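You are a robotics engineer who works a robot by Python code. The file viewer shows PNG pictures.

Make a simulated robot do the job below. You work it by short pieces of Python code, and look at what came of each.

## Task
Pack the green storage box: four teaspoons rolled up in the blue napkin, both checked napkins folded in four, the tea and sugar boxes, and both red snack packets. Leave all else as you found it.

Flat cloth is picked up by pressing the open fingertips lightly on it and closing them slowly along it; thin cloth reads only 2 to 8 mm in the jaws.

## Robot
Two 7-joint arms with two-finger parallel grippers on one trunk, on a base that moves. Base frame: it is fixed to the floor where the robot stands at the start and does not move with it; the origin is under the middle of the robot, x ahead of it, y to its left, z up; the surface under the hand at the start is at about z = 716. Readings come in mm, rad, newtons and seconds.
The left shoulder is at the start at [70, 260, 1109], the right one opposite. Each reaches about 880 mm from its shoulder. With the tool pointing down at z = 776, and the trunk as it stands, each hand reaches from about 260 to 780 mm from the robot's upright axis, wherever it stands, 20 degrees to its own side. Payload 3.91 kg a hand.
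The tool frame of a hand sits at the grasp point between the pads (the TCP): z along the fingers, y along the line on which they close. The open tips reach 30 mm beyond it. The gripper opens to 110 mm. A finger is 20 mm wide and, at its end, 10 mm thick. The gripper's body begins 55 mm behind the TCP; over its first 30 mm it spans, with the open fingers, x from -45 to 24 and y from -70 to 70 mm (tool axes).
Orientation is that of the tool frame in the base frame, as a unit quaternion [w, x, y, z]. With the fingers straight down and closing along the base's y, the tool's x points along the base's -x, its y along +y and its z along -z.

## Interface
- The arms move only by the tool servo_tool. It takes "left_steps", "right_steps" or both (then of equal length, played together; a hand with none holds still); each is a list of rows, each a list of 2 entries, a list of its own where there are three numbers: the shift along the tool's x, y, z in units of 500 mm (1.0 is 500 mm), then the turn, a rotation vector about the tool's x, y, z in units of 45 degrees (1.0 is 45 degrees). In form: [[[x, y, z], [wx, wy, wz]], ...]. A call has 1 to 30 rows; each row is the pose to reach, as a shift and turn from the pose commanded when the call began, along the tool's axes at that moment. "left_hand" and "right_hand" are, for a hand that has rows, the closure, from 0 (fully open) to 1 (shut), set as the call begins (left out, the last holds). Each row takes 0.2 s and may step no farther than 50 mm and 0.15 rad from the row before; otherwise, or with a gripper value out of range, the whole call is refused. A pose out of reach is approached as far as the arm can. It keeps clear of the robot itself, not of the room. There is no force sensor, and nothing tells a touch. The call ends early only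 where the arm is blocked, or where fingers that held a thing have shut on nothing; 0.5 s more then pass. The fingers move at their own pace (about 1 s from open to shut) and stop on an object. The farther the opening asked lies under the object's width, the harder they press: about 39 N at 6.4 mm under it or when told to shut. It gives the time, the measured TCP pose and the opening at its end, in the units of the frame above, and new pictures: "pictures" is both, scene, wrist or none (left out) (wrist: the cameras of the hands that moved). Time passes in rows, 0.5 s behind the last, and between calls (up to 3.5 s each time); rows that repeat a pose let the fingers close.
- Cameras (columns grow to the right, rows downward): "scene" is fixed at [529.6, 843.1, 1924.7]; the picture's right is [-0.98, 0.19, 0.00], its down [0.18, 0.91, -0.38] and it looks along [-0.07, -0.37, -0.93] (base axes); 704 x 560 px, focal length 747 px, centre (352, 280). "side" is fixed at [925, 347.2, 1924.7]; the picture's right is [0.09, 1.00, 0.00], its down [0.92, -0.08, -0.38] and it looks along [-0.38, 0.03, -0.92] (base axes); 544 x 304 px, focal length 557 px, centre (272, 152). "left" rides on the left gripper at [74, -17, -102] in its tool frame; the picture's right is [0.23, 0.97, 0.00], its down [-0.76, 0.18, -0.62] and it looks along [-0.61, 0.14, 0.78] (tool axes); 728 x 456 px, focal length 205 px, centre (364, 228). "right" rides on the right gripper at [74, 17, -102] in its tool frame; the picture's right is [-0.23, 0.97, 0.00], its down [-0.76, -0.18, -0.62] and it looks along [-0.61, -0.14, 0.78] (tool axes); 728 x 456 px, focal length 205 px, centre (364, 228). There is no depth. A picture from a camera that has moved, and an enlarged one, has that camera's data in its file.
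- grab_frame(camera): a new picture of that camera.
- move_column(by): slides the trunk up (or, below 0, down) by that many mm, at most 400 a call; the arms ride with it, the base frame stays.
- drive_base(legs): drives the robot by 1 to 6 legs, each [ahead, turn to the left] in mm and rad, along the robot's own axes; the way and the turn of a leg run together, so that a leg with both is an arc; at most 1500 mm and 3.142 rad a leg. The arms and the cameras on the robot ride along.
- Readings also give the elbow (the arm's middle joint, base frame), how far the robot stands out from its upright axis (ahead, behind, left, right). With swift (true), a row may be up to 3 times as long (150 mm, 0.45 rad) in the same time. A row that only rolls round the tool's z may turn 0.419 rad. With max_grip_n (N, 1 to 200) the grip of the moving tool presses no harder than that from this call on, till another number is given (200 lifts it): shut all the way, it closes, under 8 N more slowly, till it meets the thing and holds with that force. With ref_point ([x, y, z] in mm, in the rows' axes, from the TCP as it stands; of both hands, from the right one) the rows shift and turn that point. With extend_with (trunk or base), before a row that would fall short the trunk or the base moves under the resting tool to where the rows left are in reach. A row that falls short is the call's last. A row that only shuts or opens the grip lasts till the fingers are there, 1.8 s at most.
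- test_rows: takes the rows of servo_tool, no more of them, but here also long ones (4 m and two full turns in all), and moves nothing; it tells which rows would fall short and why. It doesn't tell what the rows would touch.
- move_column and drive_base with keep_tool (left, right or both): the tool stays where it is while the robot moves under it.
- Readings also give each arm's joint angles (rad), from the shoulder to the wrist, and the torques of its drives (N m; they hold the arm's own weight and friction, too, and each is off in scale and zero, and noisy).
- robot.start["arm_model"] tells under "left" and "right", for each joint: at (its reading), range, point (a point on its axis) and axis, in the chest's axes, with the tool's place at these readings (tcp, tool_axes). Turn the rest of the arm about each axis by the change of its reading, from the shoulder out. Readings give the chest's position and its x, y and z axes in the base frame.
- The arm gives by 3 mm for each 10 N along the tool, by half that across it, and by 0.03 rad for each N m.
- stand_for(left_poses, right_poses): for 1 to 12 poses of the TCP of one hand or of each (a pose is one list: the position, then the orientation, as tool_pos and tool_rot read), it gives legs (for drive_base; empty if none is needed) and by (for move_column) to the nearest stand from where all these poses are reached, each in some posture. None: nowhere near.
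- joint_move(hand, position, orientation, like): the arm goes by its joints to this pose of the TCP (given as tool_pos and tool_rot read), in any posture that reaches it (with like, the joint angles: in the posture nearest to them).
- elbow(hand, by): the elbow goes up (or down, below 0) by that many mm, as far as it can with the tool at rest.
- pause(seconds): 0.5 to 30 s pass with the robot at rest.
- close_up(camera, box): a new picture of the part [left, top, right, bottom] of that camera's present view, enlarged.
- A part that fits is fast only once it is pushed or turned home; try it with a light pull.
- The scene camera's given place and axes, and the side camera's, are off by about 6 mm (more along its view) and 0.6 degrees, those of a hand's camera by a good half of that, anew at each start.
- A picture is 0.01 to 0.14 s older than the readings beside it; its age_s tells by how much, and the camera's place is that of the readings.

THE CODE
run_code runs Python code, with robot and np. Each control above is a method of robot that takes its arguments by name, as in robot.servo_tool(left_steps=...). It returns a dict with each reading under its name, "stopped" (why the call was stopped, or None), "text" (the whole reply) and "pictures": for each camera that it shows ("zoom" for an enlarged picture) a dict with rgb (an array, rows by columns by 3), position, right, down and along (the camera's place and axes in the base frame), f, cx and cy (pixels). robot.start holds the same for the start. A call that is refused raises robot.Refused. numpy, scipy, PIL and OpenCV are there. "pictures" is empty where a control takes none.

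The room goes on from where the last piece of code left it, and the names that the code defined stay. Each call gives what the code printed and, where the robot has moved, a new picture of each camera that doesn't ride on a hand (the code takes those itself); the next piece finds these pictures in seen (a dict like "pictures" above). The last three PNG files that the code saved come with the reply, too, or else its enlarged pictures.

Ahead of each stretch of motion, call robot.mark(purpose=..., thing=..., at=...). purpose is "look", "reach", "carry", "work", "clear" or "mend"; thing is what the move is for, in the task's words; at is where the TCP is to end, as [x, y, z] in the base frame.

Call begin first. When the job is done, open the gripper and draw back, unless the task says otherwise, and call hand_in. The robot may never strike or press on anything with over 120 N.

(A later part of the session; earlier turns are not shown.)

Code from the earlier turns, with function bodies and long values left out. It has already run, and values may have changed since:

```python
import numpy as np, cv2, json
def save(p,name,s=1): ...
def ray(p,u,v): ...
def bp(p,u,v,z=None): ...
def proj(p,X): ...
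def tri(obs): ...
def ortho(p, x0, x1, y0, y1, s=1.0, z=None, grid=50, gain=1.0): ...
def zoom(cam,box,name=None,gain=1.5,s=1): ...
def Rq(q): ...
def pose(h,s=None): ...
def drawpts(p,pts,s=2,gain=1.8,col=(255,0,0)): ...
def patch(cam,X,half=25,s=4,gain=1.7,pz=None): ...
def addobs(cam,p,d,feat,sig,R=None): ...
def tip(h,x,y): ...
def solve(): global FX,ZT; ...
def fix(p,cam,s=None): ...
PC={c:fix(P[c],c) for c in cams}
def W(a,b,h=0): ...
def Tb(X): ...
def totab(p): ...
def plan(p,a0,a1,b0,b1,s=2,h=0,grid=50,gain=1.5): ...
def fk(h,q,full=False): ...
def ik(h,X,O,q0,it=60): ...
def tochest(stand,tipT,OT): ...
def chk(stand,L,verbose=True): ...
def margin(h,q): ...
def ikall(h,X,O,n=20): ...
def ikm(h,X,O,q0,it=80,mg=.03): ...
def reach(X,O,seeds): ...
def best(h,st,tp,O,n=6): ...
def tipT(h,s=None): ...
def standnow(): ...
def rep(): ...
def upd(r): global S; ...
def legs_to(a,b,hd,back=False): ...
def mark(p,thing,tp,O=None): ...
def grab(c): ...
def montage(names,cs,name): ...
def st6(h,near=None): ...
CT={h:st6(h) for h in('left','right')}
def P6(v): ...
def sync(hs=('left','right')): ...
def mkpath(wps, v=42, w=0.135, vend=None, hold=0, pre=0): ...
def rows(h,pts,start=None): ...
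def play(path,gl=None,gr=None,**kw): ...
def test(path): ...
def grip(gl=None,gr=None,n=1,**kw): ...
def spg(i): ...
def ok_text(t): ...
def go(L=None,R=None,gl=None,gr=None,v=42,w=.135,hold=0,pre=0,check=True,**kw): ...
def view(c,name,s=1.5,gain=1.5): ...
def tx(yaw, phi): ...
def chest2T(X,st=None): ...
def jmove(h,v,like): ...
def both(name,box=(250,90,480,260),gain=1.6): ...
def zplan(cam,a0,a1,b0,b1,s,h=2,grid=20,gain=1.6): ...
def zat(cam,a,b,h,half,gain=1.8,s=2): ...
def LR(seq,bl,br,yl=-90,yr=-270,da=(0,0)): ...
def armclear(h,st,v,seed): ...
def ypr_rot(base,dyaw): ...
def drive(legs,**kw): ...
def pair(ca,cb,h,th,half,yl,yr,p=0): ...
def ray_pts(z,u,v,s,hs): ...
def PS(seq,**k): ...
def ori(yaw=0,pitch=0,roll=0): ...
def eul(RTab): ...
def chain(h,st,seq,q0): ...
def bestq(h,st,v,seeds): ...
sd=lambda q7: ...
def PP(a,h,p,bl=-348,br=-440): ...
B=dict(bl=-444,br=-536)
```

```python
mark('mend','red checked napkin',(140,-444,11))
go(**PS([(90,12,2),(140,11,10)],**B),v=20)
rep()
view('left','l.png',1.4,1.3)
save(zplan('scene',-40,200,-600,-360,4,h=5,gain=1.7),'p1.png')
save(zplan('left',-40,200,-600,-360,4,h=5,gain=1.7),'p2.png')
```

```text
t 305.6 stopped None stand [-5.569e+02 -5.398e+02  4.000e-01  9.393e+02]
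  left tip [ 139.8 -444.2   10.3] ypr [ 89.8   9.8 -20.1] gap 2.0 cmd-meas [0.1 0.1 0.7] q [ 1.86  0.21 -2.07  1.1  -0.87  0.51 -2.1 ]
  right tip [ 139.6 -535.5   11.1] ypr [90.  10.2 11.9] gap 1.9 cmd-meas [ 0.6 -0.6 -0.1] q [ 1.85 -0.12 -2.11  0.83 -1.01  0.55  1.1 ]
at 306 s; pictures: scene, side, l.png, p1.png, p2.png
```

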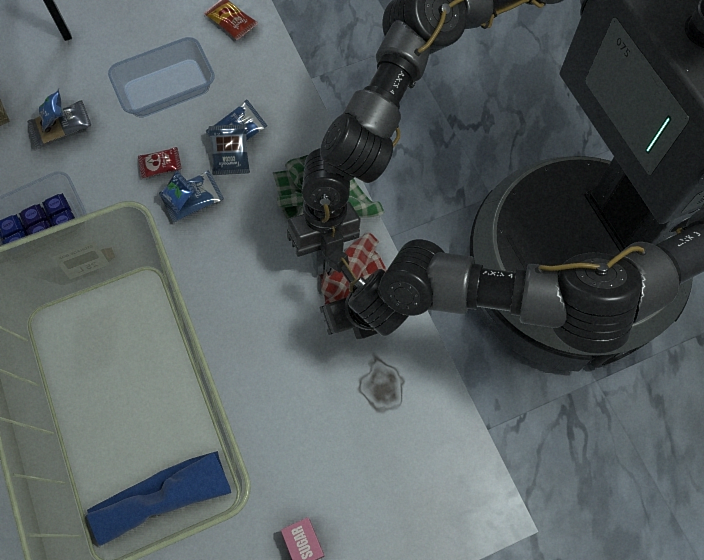

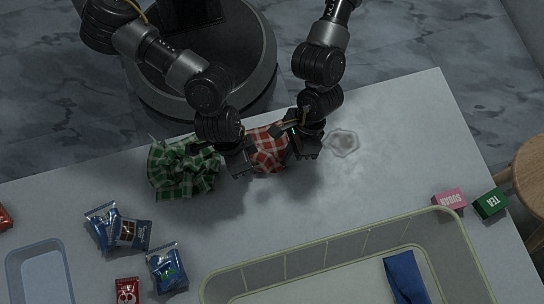

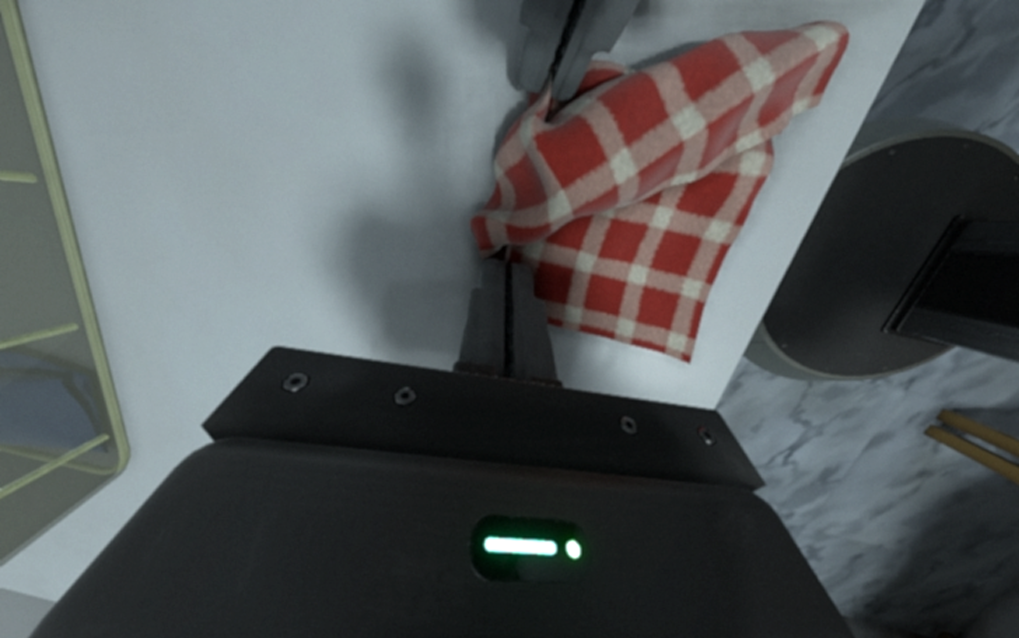

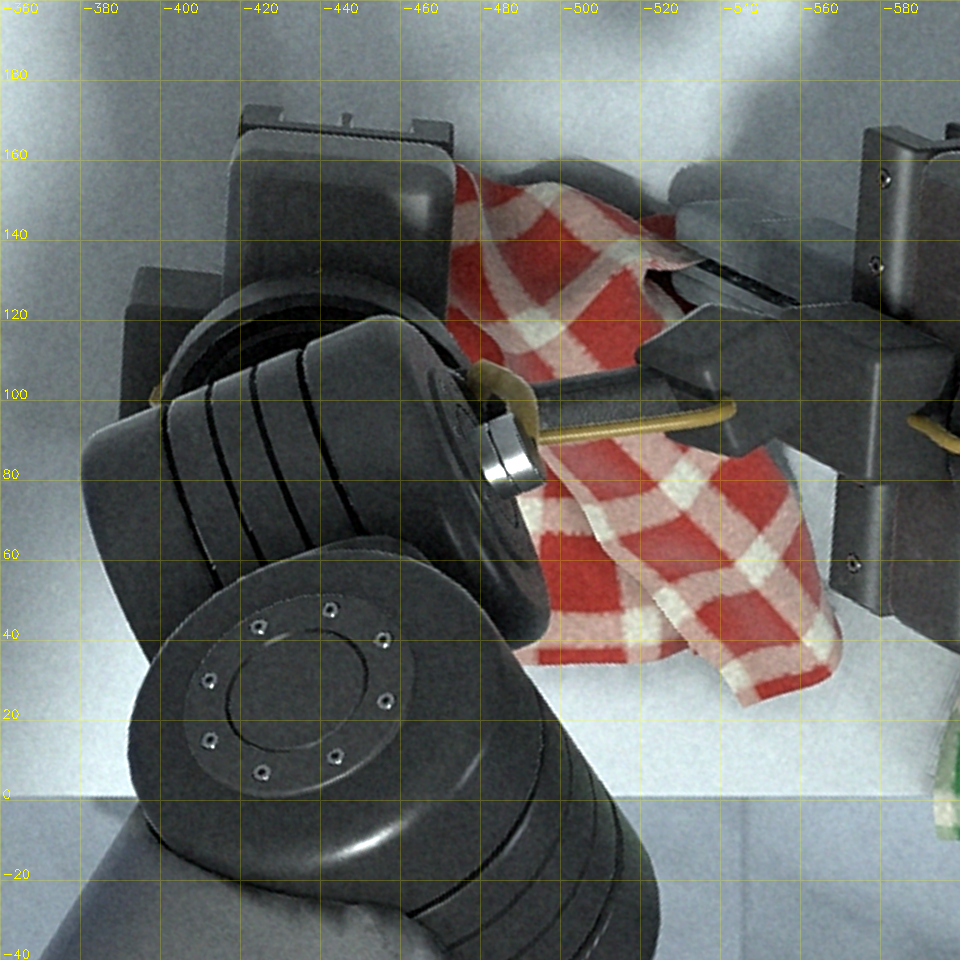

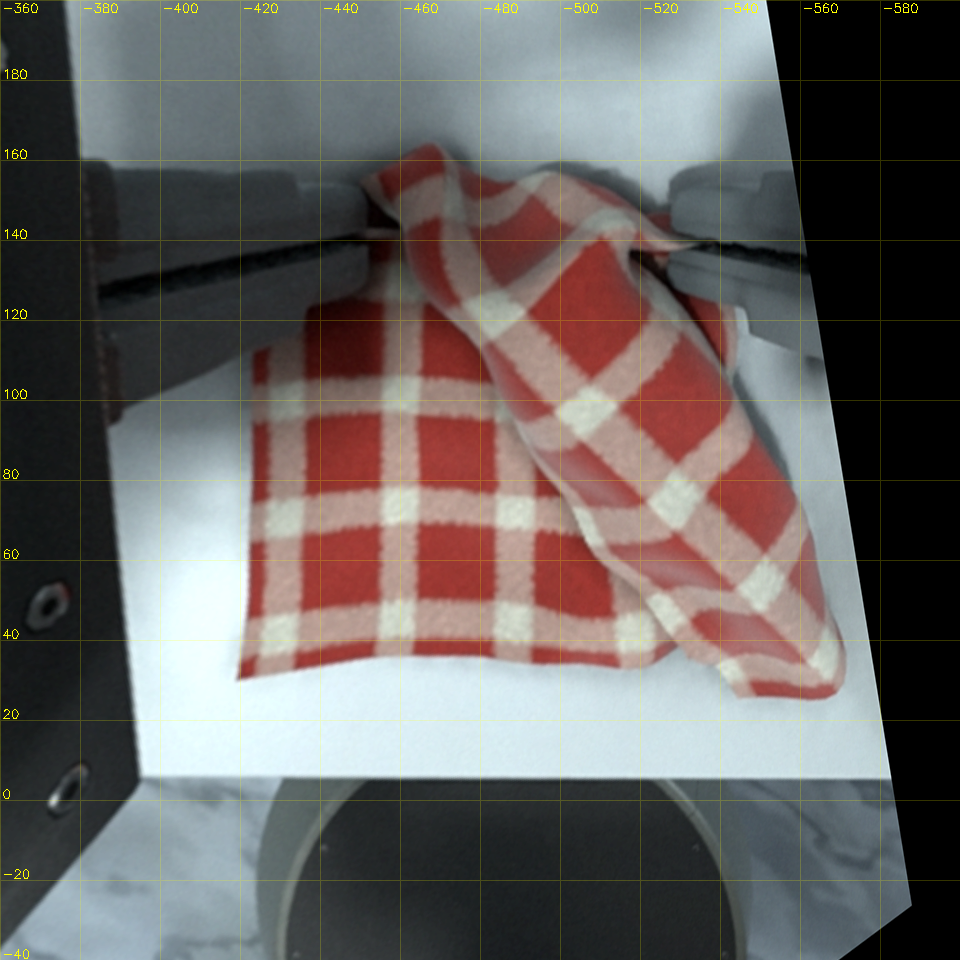

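```python
mark('mend','red checked napkin',(42,-533,48))
go(R=[[140,-538,22,-270,10,12],[132,-543,50,-266,8,12],[85,-542,62,-248,3,9],[42,-536,50,-230,0,5]],gr=32,v=[10,24,34,28],pre=1)
rep()
view('right','r.png',1.4,1.3)
save(zplan('right',-20,120,-610,-470,6,h=5,gain=1.7),'p1.png')
save(zplan('left',-20,120,-610,-470,6,h=5,gain=1.7),'p2.png')
```

```text
t 308.4 stopped None stand [-5.567e+02 -5.398e+02  4.000e-01  9.396e+02]
  left tip [ 139.7 -444.1   10.1] ypr [ 89.8   9.8 -20.1] gap 2.0 cmd-meas [0.2 0.1 0.9] q [ 1.86  0.21 -2.07  1.1  -0.87  0.51 -2.1 ]
  right tip [  41.6 -535.4   49.4] ypr [ 1.302e+02 -1.000e-01  5.200e+00] gap 31.9 cmd-meas [ 0.4 -0.5  0.6] q [ 2.06 -0.12 -2.19  1.18 -1.    0.73  0.69]
at 308 s; pictures: scene, side, r.png, p1.png, p2.png
```

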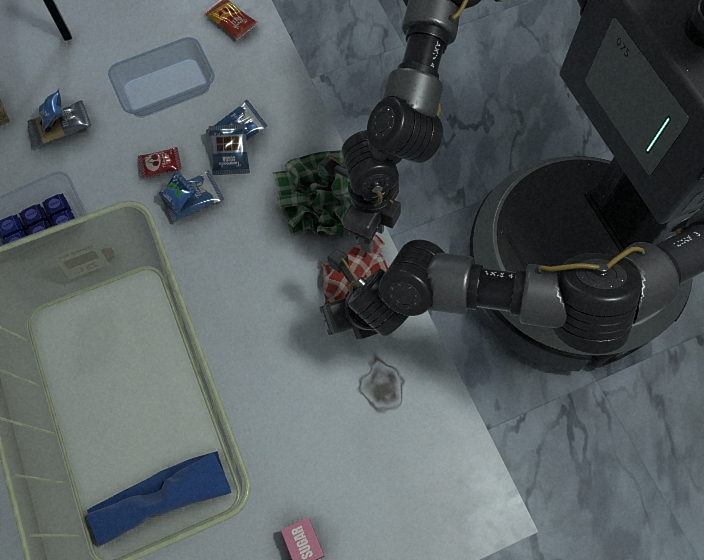

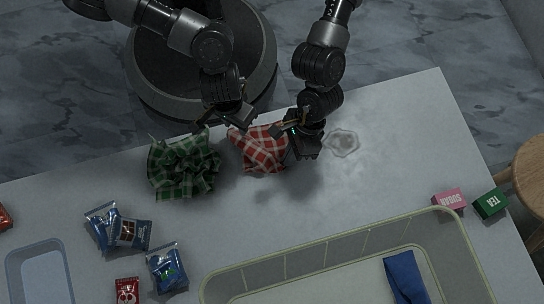

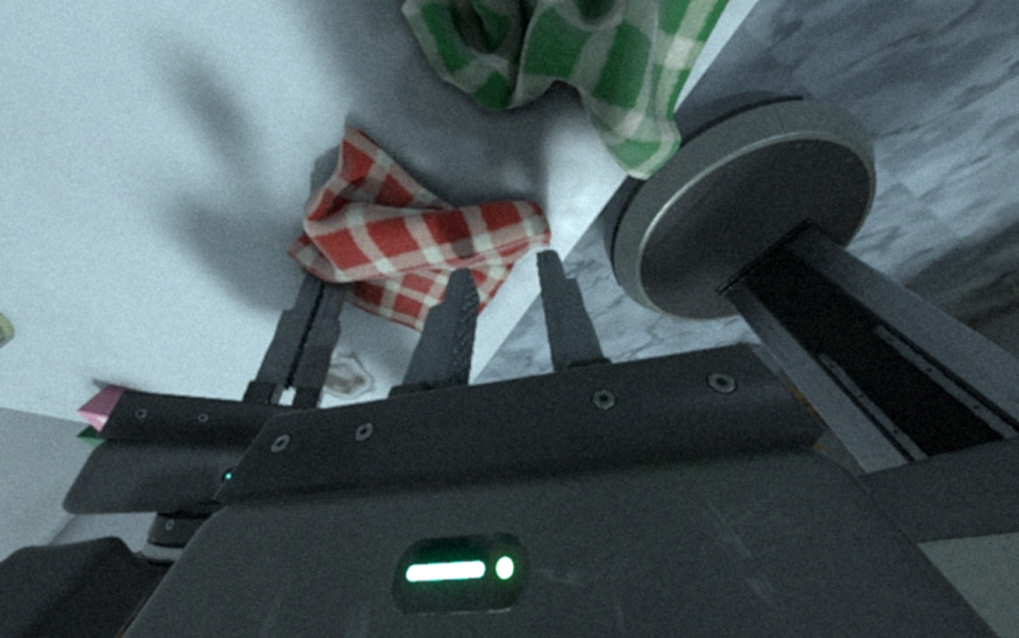

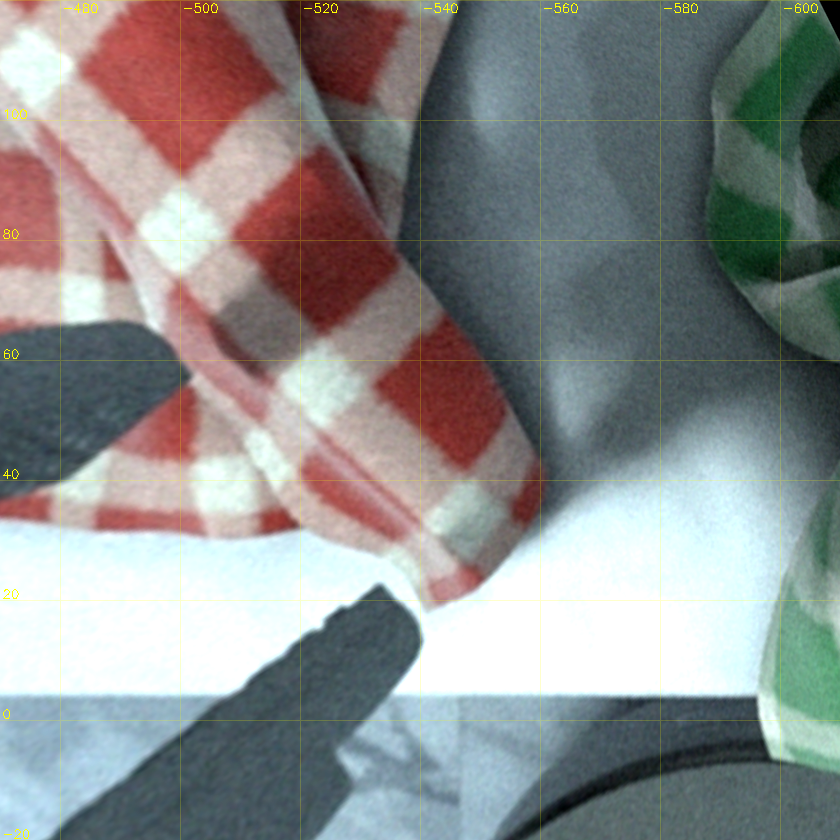

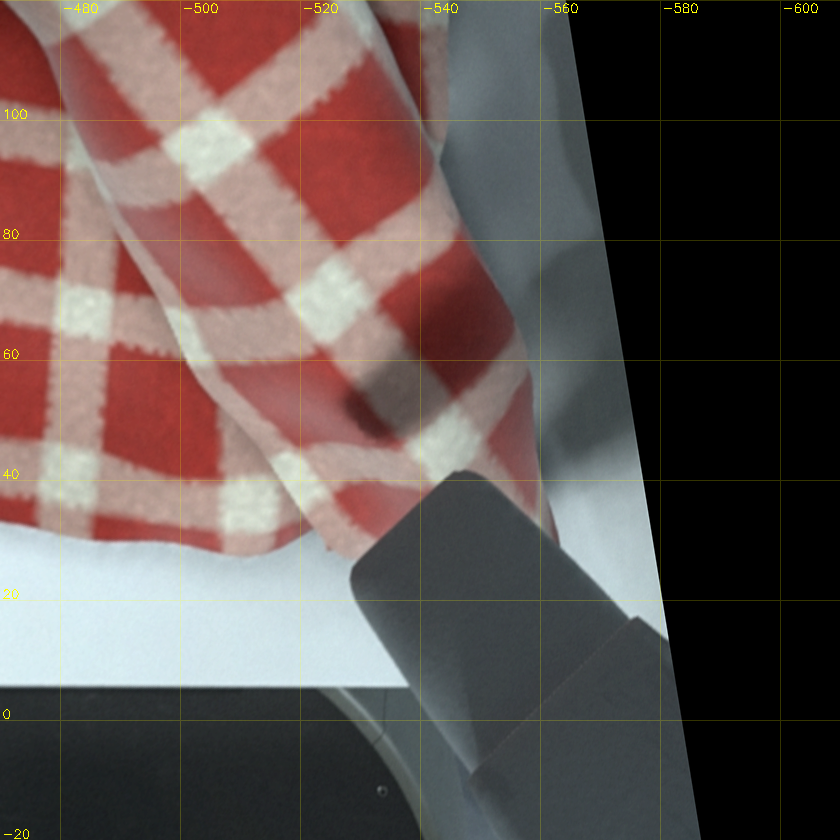

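```python
def tri2(items,h=5):
    A=np.zeros((3,3));b=np.zeros(3);L=[]
    for cam,(x,y) in items:
        o=Tb(PC[cam]['position']); d=np.array([x,y,h])-o; d/=np.linalg.norm(d); M=np.eye(3)-np.outer(d,d);A+=M;b+=M@o;L.append((o,d))
    X=np.linalg.solve(A,b); return X.round(1),[round(float(np.linalg.norm(np.cross(X-o,d))),1) for o,d in L]
print(Tb(PC['left']['position']),Tb(PC['right']['position']))
print('B',tri2([('right',(44,-515)),('left',(41,-519.5))]))
print('D',tri2([('right',(56,-523.5)),('left',(46,-544))]))
print('E',tri2([('right',(81,-500)),('left',(70,-524.5))]))
save(zplan('side',-20,120,-610,-470,6,h=5,gain=1.7),'p1.png')
save(zplan('scene',-20,120,-610,-470,6,h=5,gain=1.7),'p2.png')
```

```text
[ 130.14189558 -469.97191422  158.14768902] [  75.71234183 -613.32123689  169.18595314]
B (array([  44.6, -517.9,   10.3]), [0.5, 0.5])
D (array([  57.9, -534.3,   25.4]), [0.6, 0.6])
E (array([  79.8, -516.2,   28.8]), [0.5, 0.5])
at 308 s; pictures: p1.png, p2.png
```

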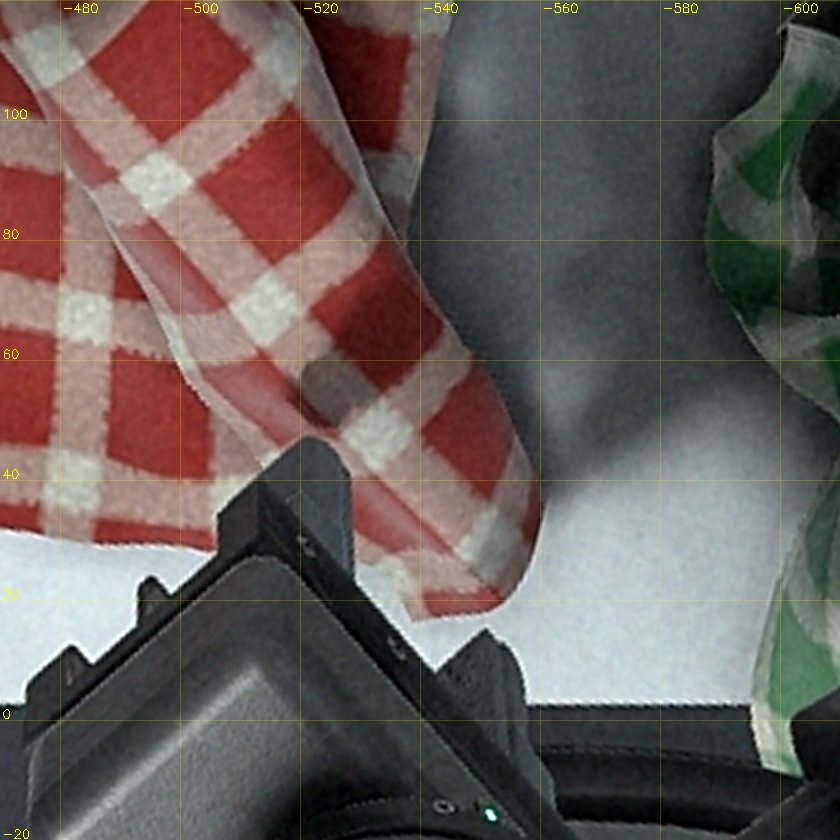

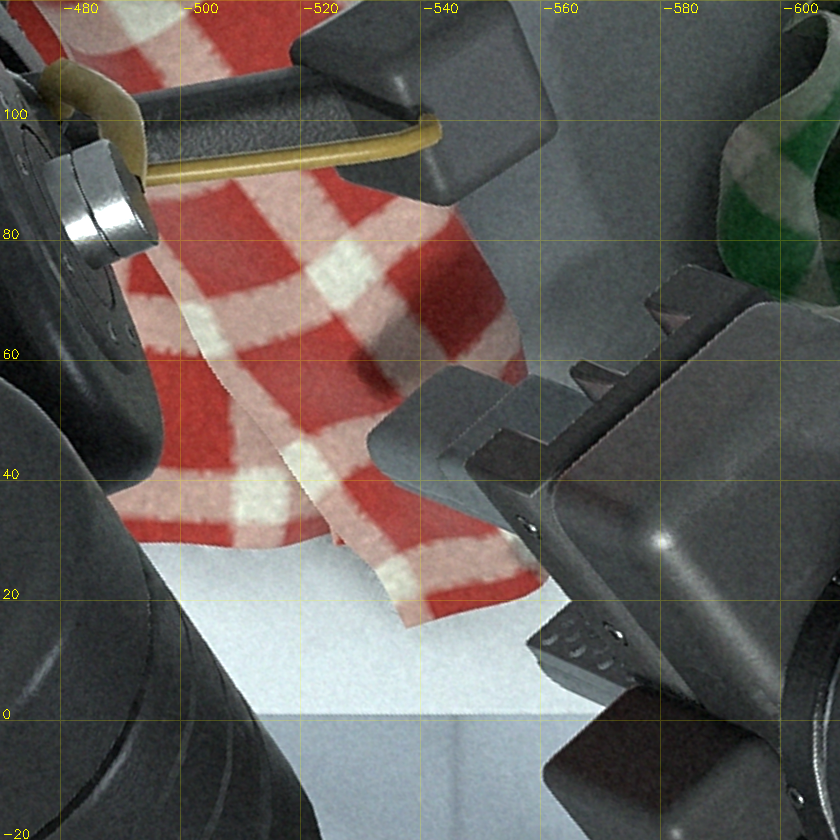

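```python
u=np.array([.755,.656]); n_=np.array([.656,-.755]); c=np.array([16.5,-538.5])+23*u+11*n_
mark('mend','red checked napkin',(*c,0))
go(R=[[*(c-5*n_),24,-229,3,3],[*c,5,-229,3.4,3],[*c,0,-229,3.4,3]],v=[16,10,4])
rep()
path={'right':np.array([[*(c-u*s),0-s*.05,-229,3.4,3] for s in (0,2,5,8,11,14,14,14,14)])}
play(path,gr=0,max_grip_n=7.5)
rep()
z=fix(zoom('right',[260,110,460,260]),'right'); save(np.clip(z['rgb']*1.5,0,255).astype('u1'),'p3.png',1.5)
save(zplan('left',-20,120,-610,-470,6,h=5,gain=1.7),'p2.png')
save(zat('scene',30,-530,5,70,1.7,1.3),'p1.png')
```

```text
t 309.9 stopped None stand [-5.576e+02 -5.397e+02  4.000e-01  9.398e+02]
  left tip [ 139.2 -444.1   10.9] ypr [ 89.8   9.9 -20.2] gap 2.0 cmd-meas [ 0.8 -0.   0.2] q [ 1.86  0.21 -2.07  1.1  -0.87  0.51 -2.1 ]
  right tip [  40.9 -530.8    3.9] ypr [130.8   3.2   3. ] gap 31.9 cmd-meas [ 0.1 -0.9 -3.9] q [ 2.   -0.13 -2.19  1.24 -0.98  0.56  0.73]
t 313.7 stopped None stand [-5.574e+02 -5.397e+02  4.000e-01  9.396e+02]
  left tip [ 139.2 -444.    10.6] ypr [ 89.8   9.8 -20.1] gap 2.0 cmd-meas [ 0.7 -0.   0.4] q [ 1.86  0.21 -2.07  1.1  -0.87  0.51 -2.1 ]
  right tip [  31.3 -539.3    3.1] ypr [131.   4.   3.] gap 3.0 cmd-meas [-0.5 -1.6 -3.8] q [ 2.01 -0.09 -2.16  1.33 -0.98  0.5   0.76]
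at 314 s; pictures: scene, side, p3.png, p2.png, p1.png
```

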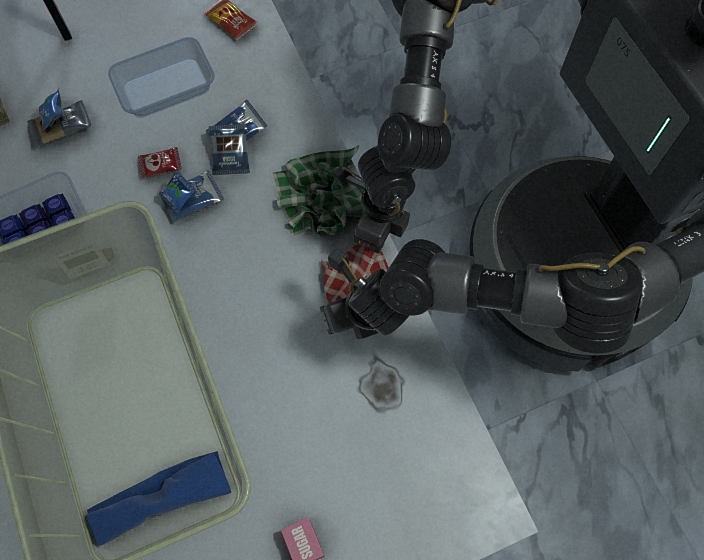

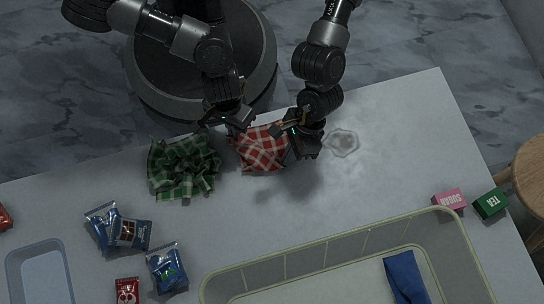

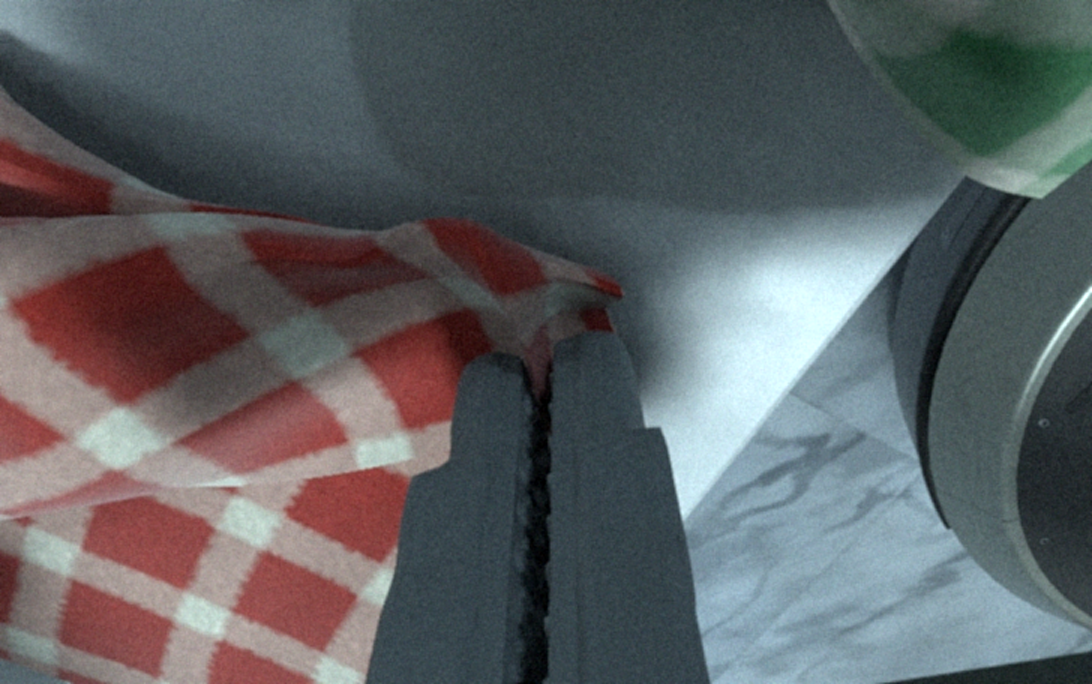

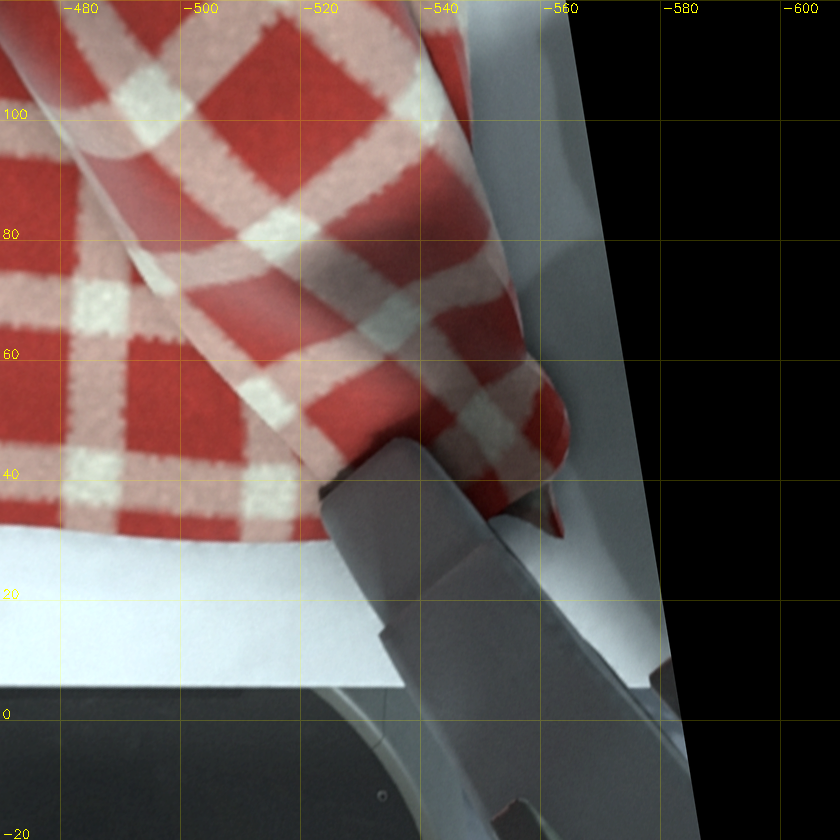

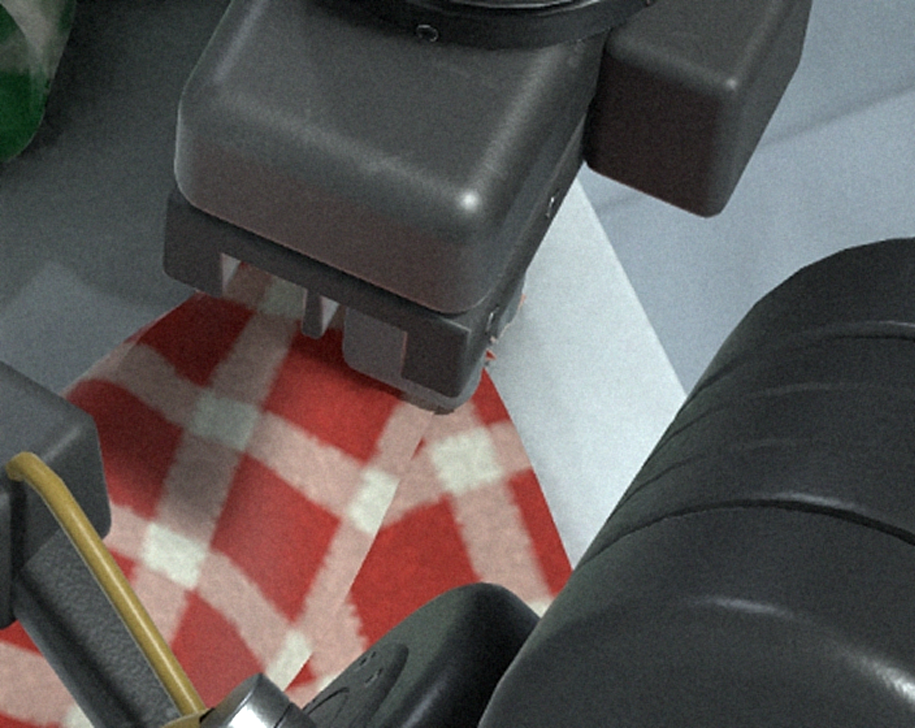

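```python
go(R=[[31,-540,12,-229,3,3],[34,-552,45,-240,2,3],[42,-590,85,-262,0,3]],gr=0,v=[8,18,24],max_grip_n=15)
rep()
view('right','r.png',1.4,1.4); view('left','l.png',1.4,1.4)
save(zat('side',50,-540,30,130,1.8,1.6),'p1.png')
```

```text
t 315.7 stopped None stand [-5.566e+02 -5.399e+02  4.000e-01  9.388e+02]
  left tip [ 139.5 -444.5   10.8] ypr [ 89.8   9.8 -20.2] gap 2.0 cmd-meas [0.4 0.4 0.3] q [ 1.86  0.21 -2.06  1.1  -0.88  0.51 -2.1 ]
  right tip [  42.2 -588.8   84.6] ypr [97.9  0.   2.8] gap 2.8 cmd-meas [-0.2 -1.3  0.4] q [ 2.1  -0.02 -2.12  1.21 -1.18  0.7   1.1 ]
at 316 s; pictures: scene, side, r.png, l.png, p1.png
```

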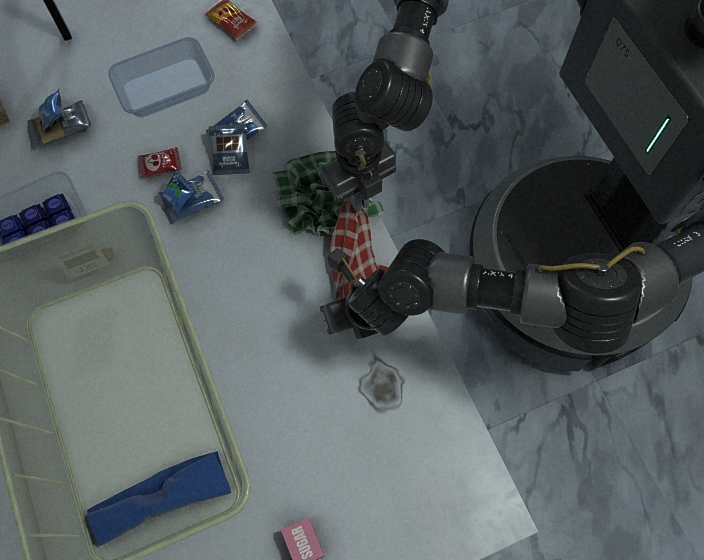

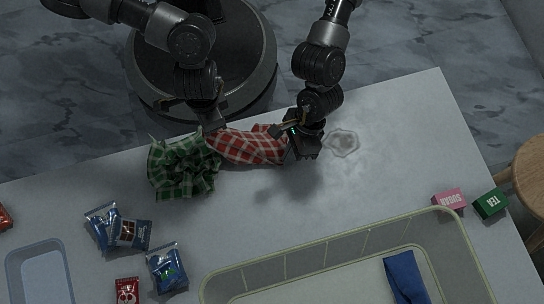

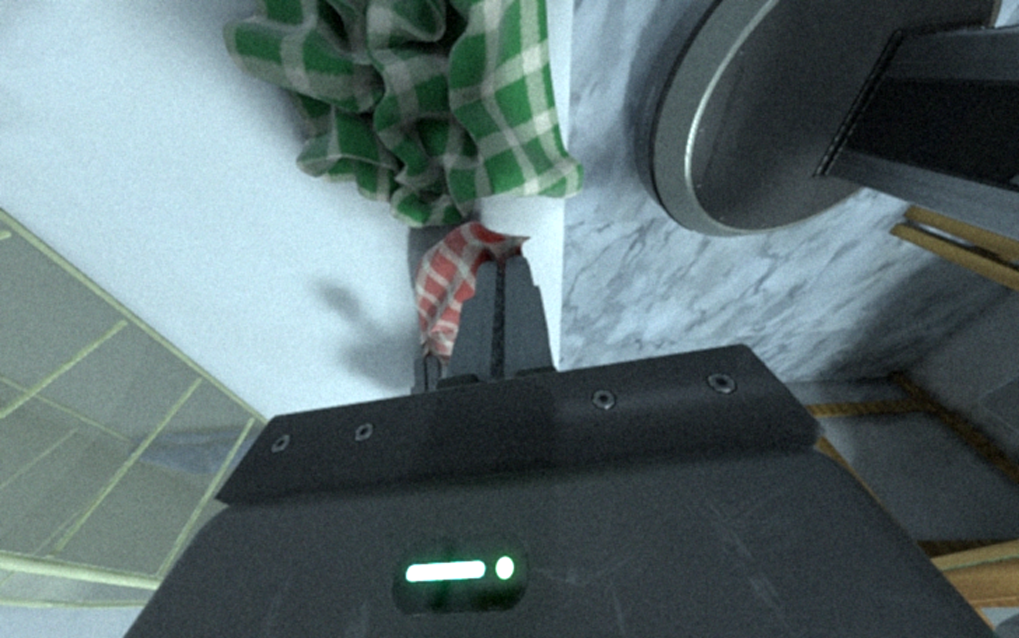

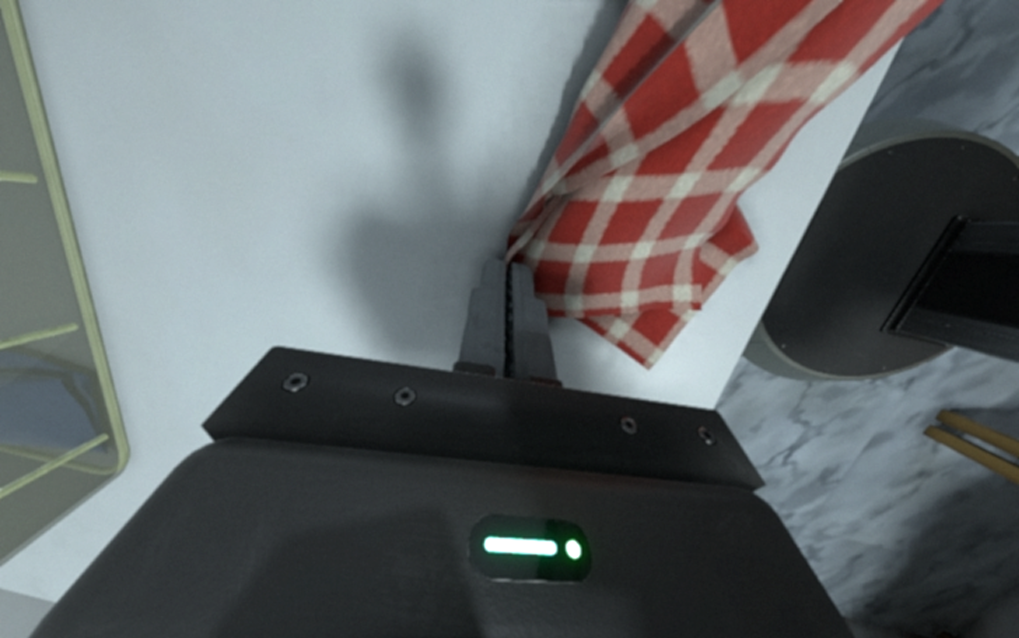

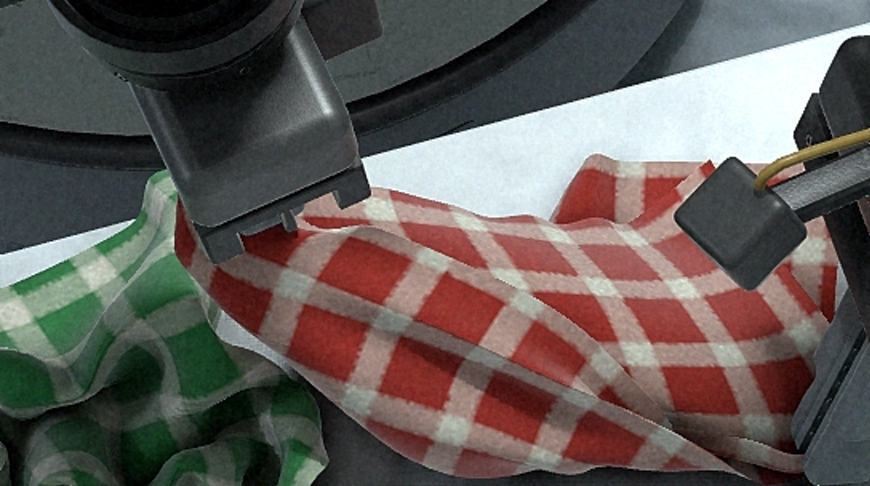

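```python
save(zat('scene',50,-540,50,100,1.8,1.7),'p1.png')
z=fix(zoom('right',[280,130,420,260]),'right'); save(np.clip(z['rgb']*1.6,0,255).astype('u1'),'p3.png',1.5)
save(zat('side',42,-585,60,70,2.0,1.8),'p2.png')
```

```text
at 316 s; pictures: p1.png, p3.png, p2.png
```

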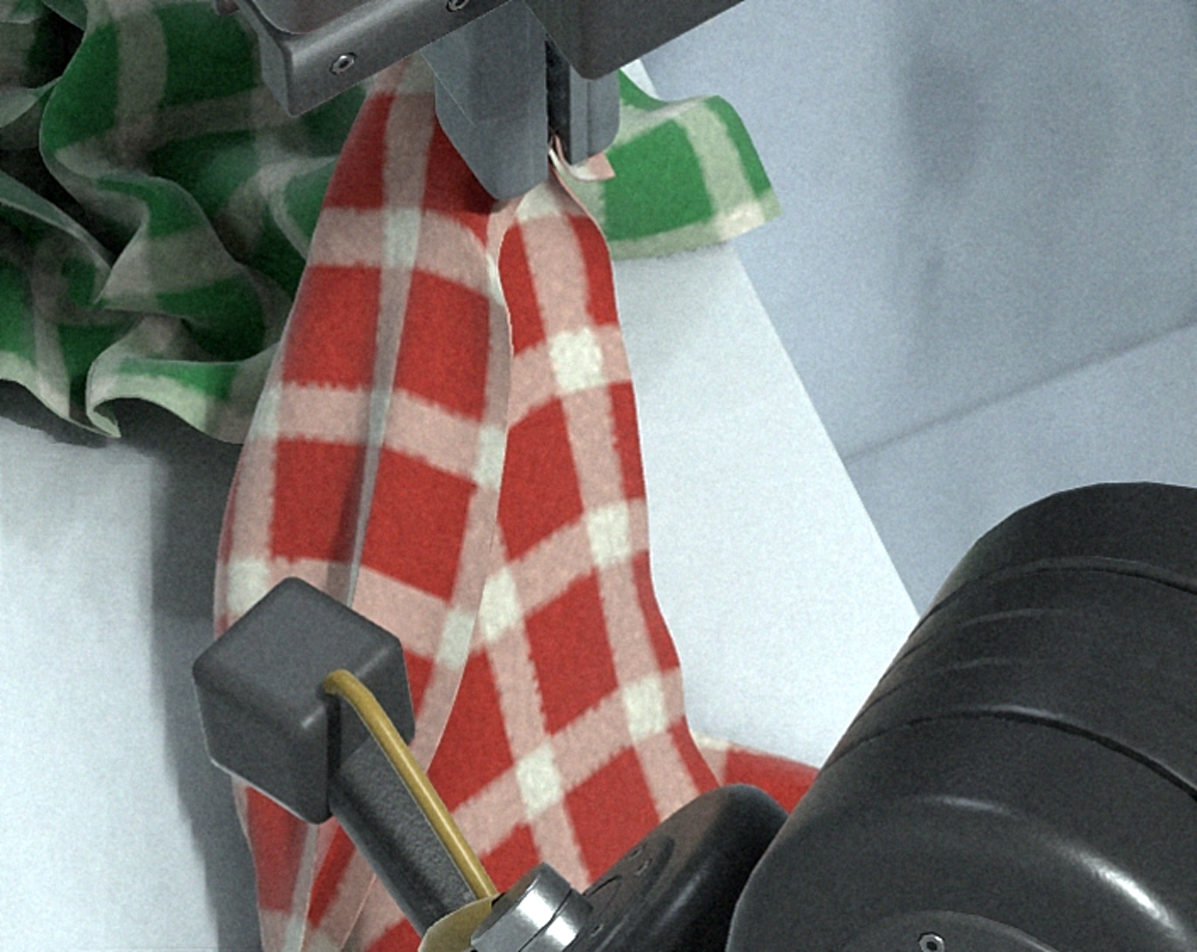

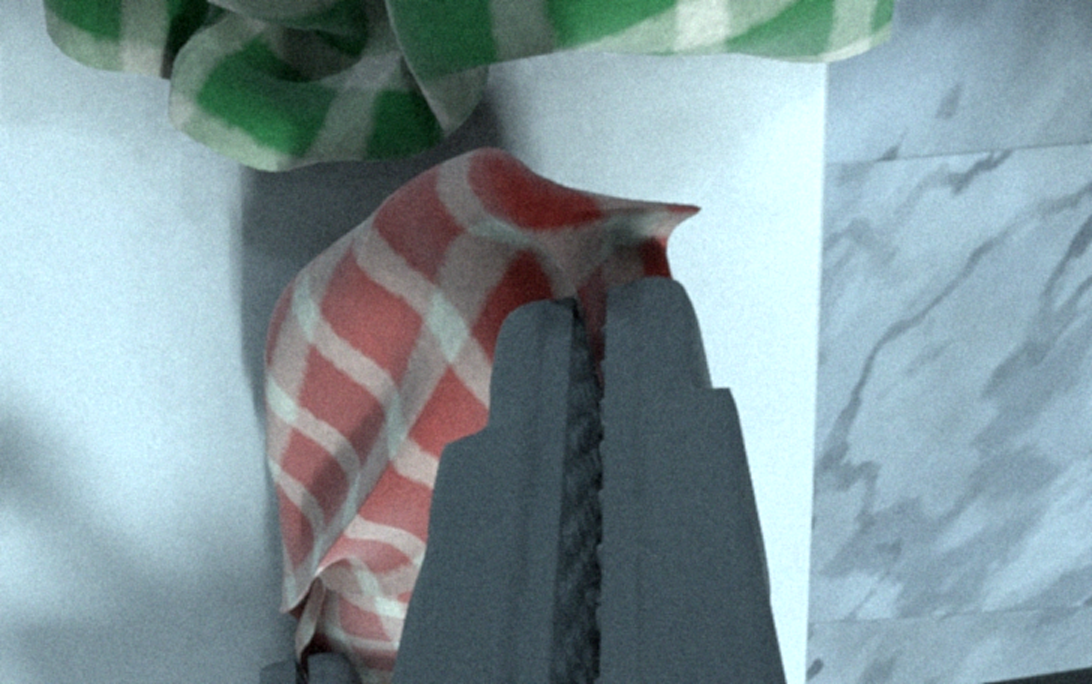

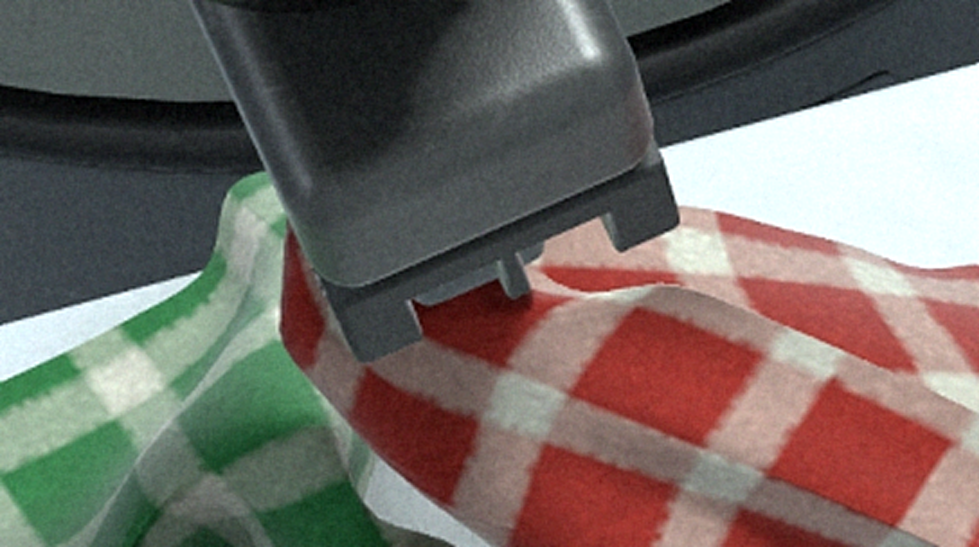

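```python
go(R=[[29,-609,95,-266,0,3]],gr=0,v=6,max_grip_n=5,pre=1)
rep()
save(zat('scene',50,-540,50,110,1.8,1.5),'p1.png')
z=fix(zoom('right',[260,110,440,260]),'right'); save(np.clip(z['rgb']*1.6,0,255).astype('u1'),'p3.png',1.3)
view('left','l.png',1.4,1.4)
```

```text
t 317.9 stopped None stand [-5.567e+02 -5.398e+02  4.000e-01  9.388e+02]
  left tip [ 139.7 -444.1   10.5] ypr [ 89.9   9.8 -20.2] gap 2.0 cmd-meas [ 0.2 -0.   0.6] q [ 1.86  0.21 -2.07  1.1  -0.88  0.51 -2.1 ]
  right tip [  28.7 -608.1   93.9] ypr [94.1  0.   2.9] gap 2.4 cmd-meas [ 0.3 -0.9  1.1] q [ 2.12  0.06 -2.07  1.32 -1.21  0.66  1.19]
at 318 s; pictures: scene, side, p1.png, p3.png, l.png
```

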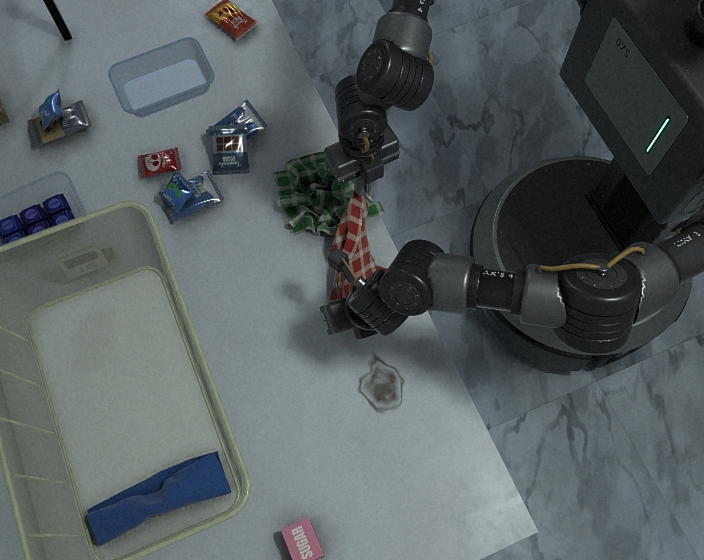

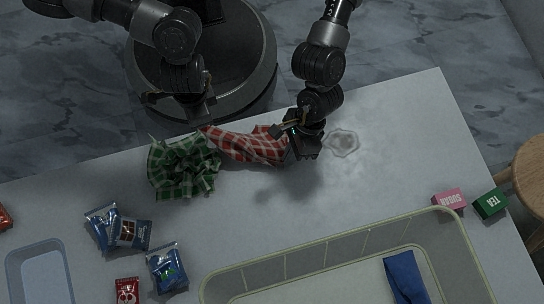

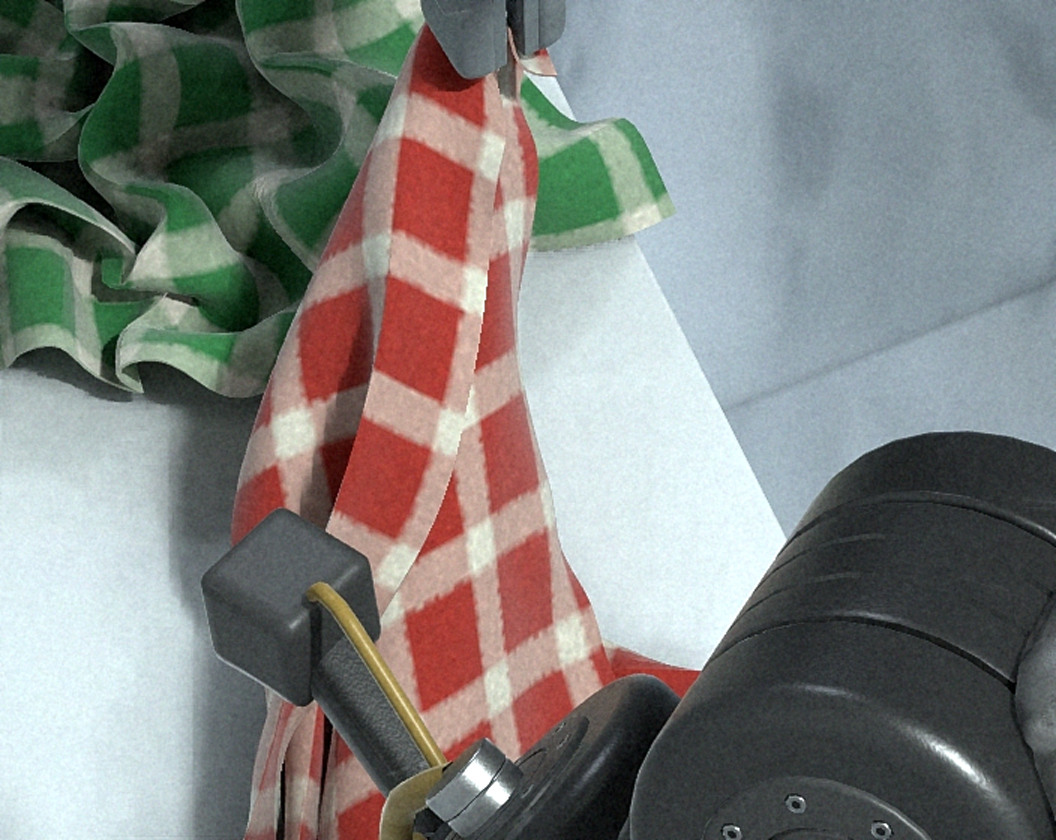

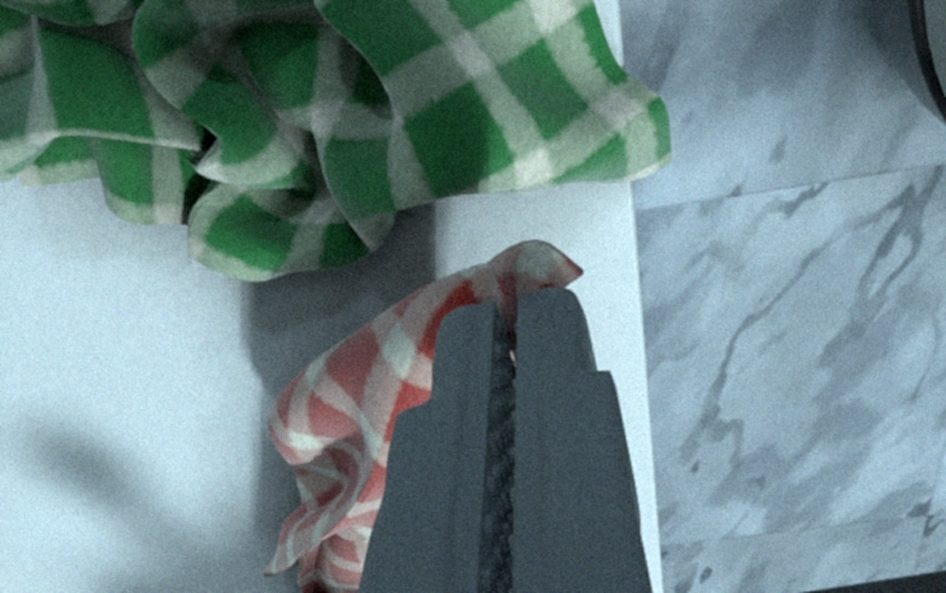

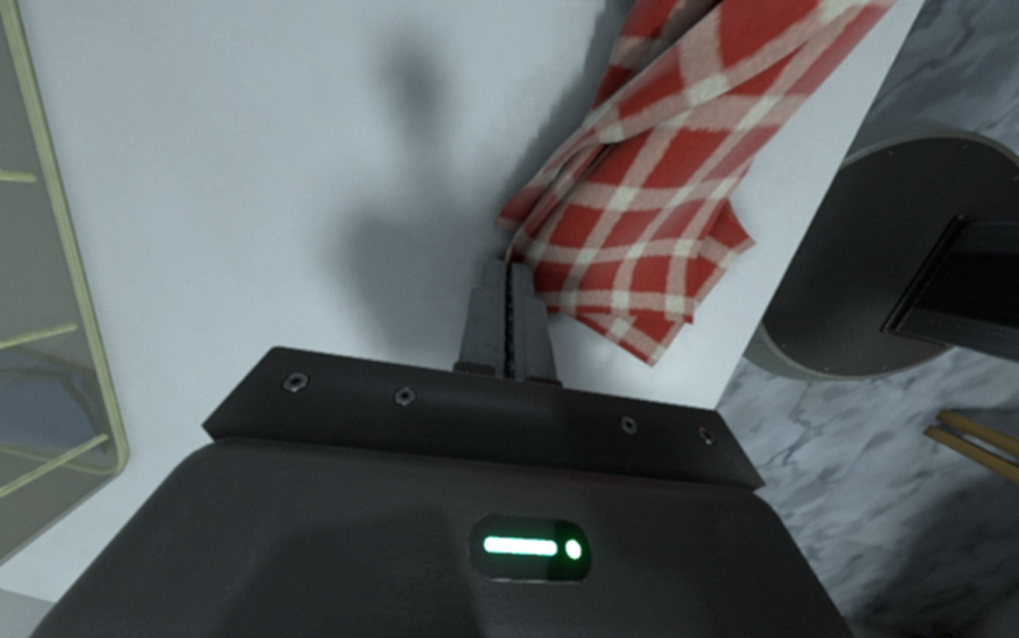

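```python
mark('mend','red checked napkin',(68,-450,38))
grip(gr=0,max_grip_n=15)
go(L=[[140,-441,22,-270,10,-20],[130,-436,48,-270,8,-18],[95,-440,56,-270,4,-13],[68,-448,42,-270,0,-9]],gl=32,v=[10,24,34,28],pre=1)
rep()
view('left','l.png',1.4,1.4)
save(zplan('left',-10,150,-540,-380,5.5,h=4,gain=1.7),'p2.png')
save(zplan('side',-10,150,-540,-380,5.5,h=4,gain=1.7),'p1.png')
```

```text
t 320.9 stopped None stand [-5.566e+02 -5.395e+02  4.000e-01  9.389e+02]
  left tip [  67.2 -447.6   41.4] ypr [90.  -0.1 -9. ] gap 32.0 cmd-meas [ 0.7 -0.4  0.6] q [ 1.99  0.12 -2.09  1.22 -1.11  0.62 -1.99]
  right tip [  28.9 -607.7   93.8] ypr [94.1  0.   2.9] gap 2.2 cmd-meas [ 0.1 -1.4  1.2] q [ 2.12  0.06 -2.07  1.32 -1.21  0.66  1.18]
at 321 s; pictures: scene, side, l.png, p2.png, p1.png
```

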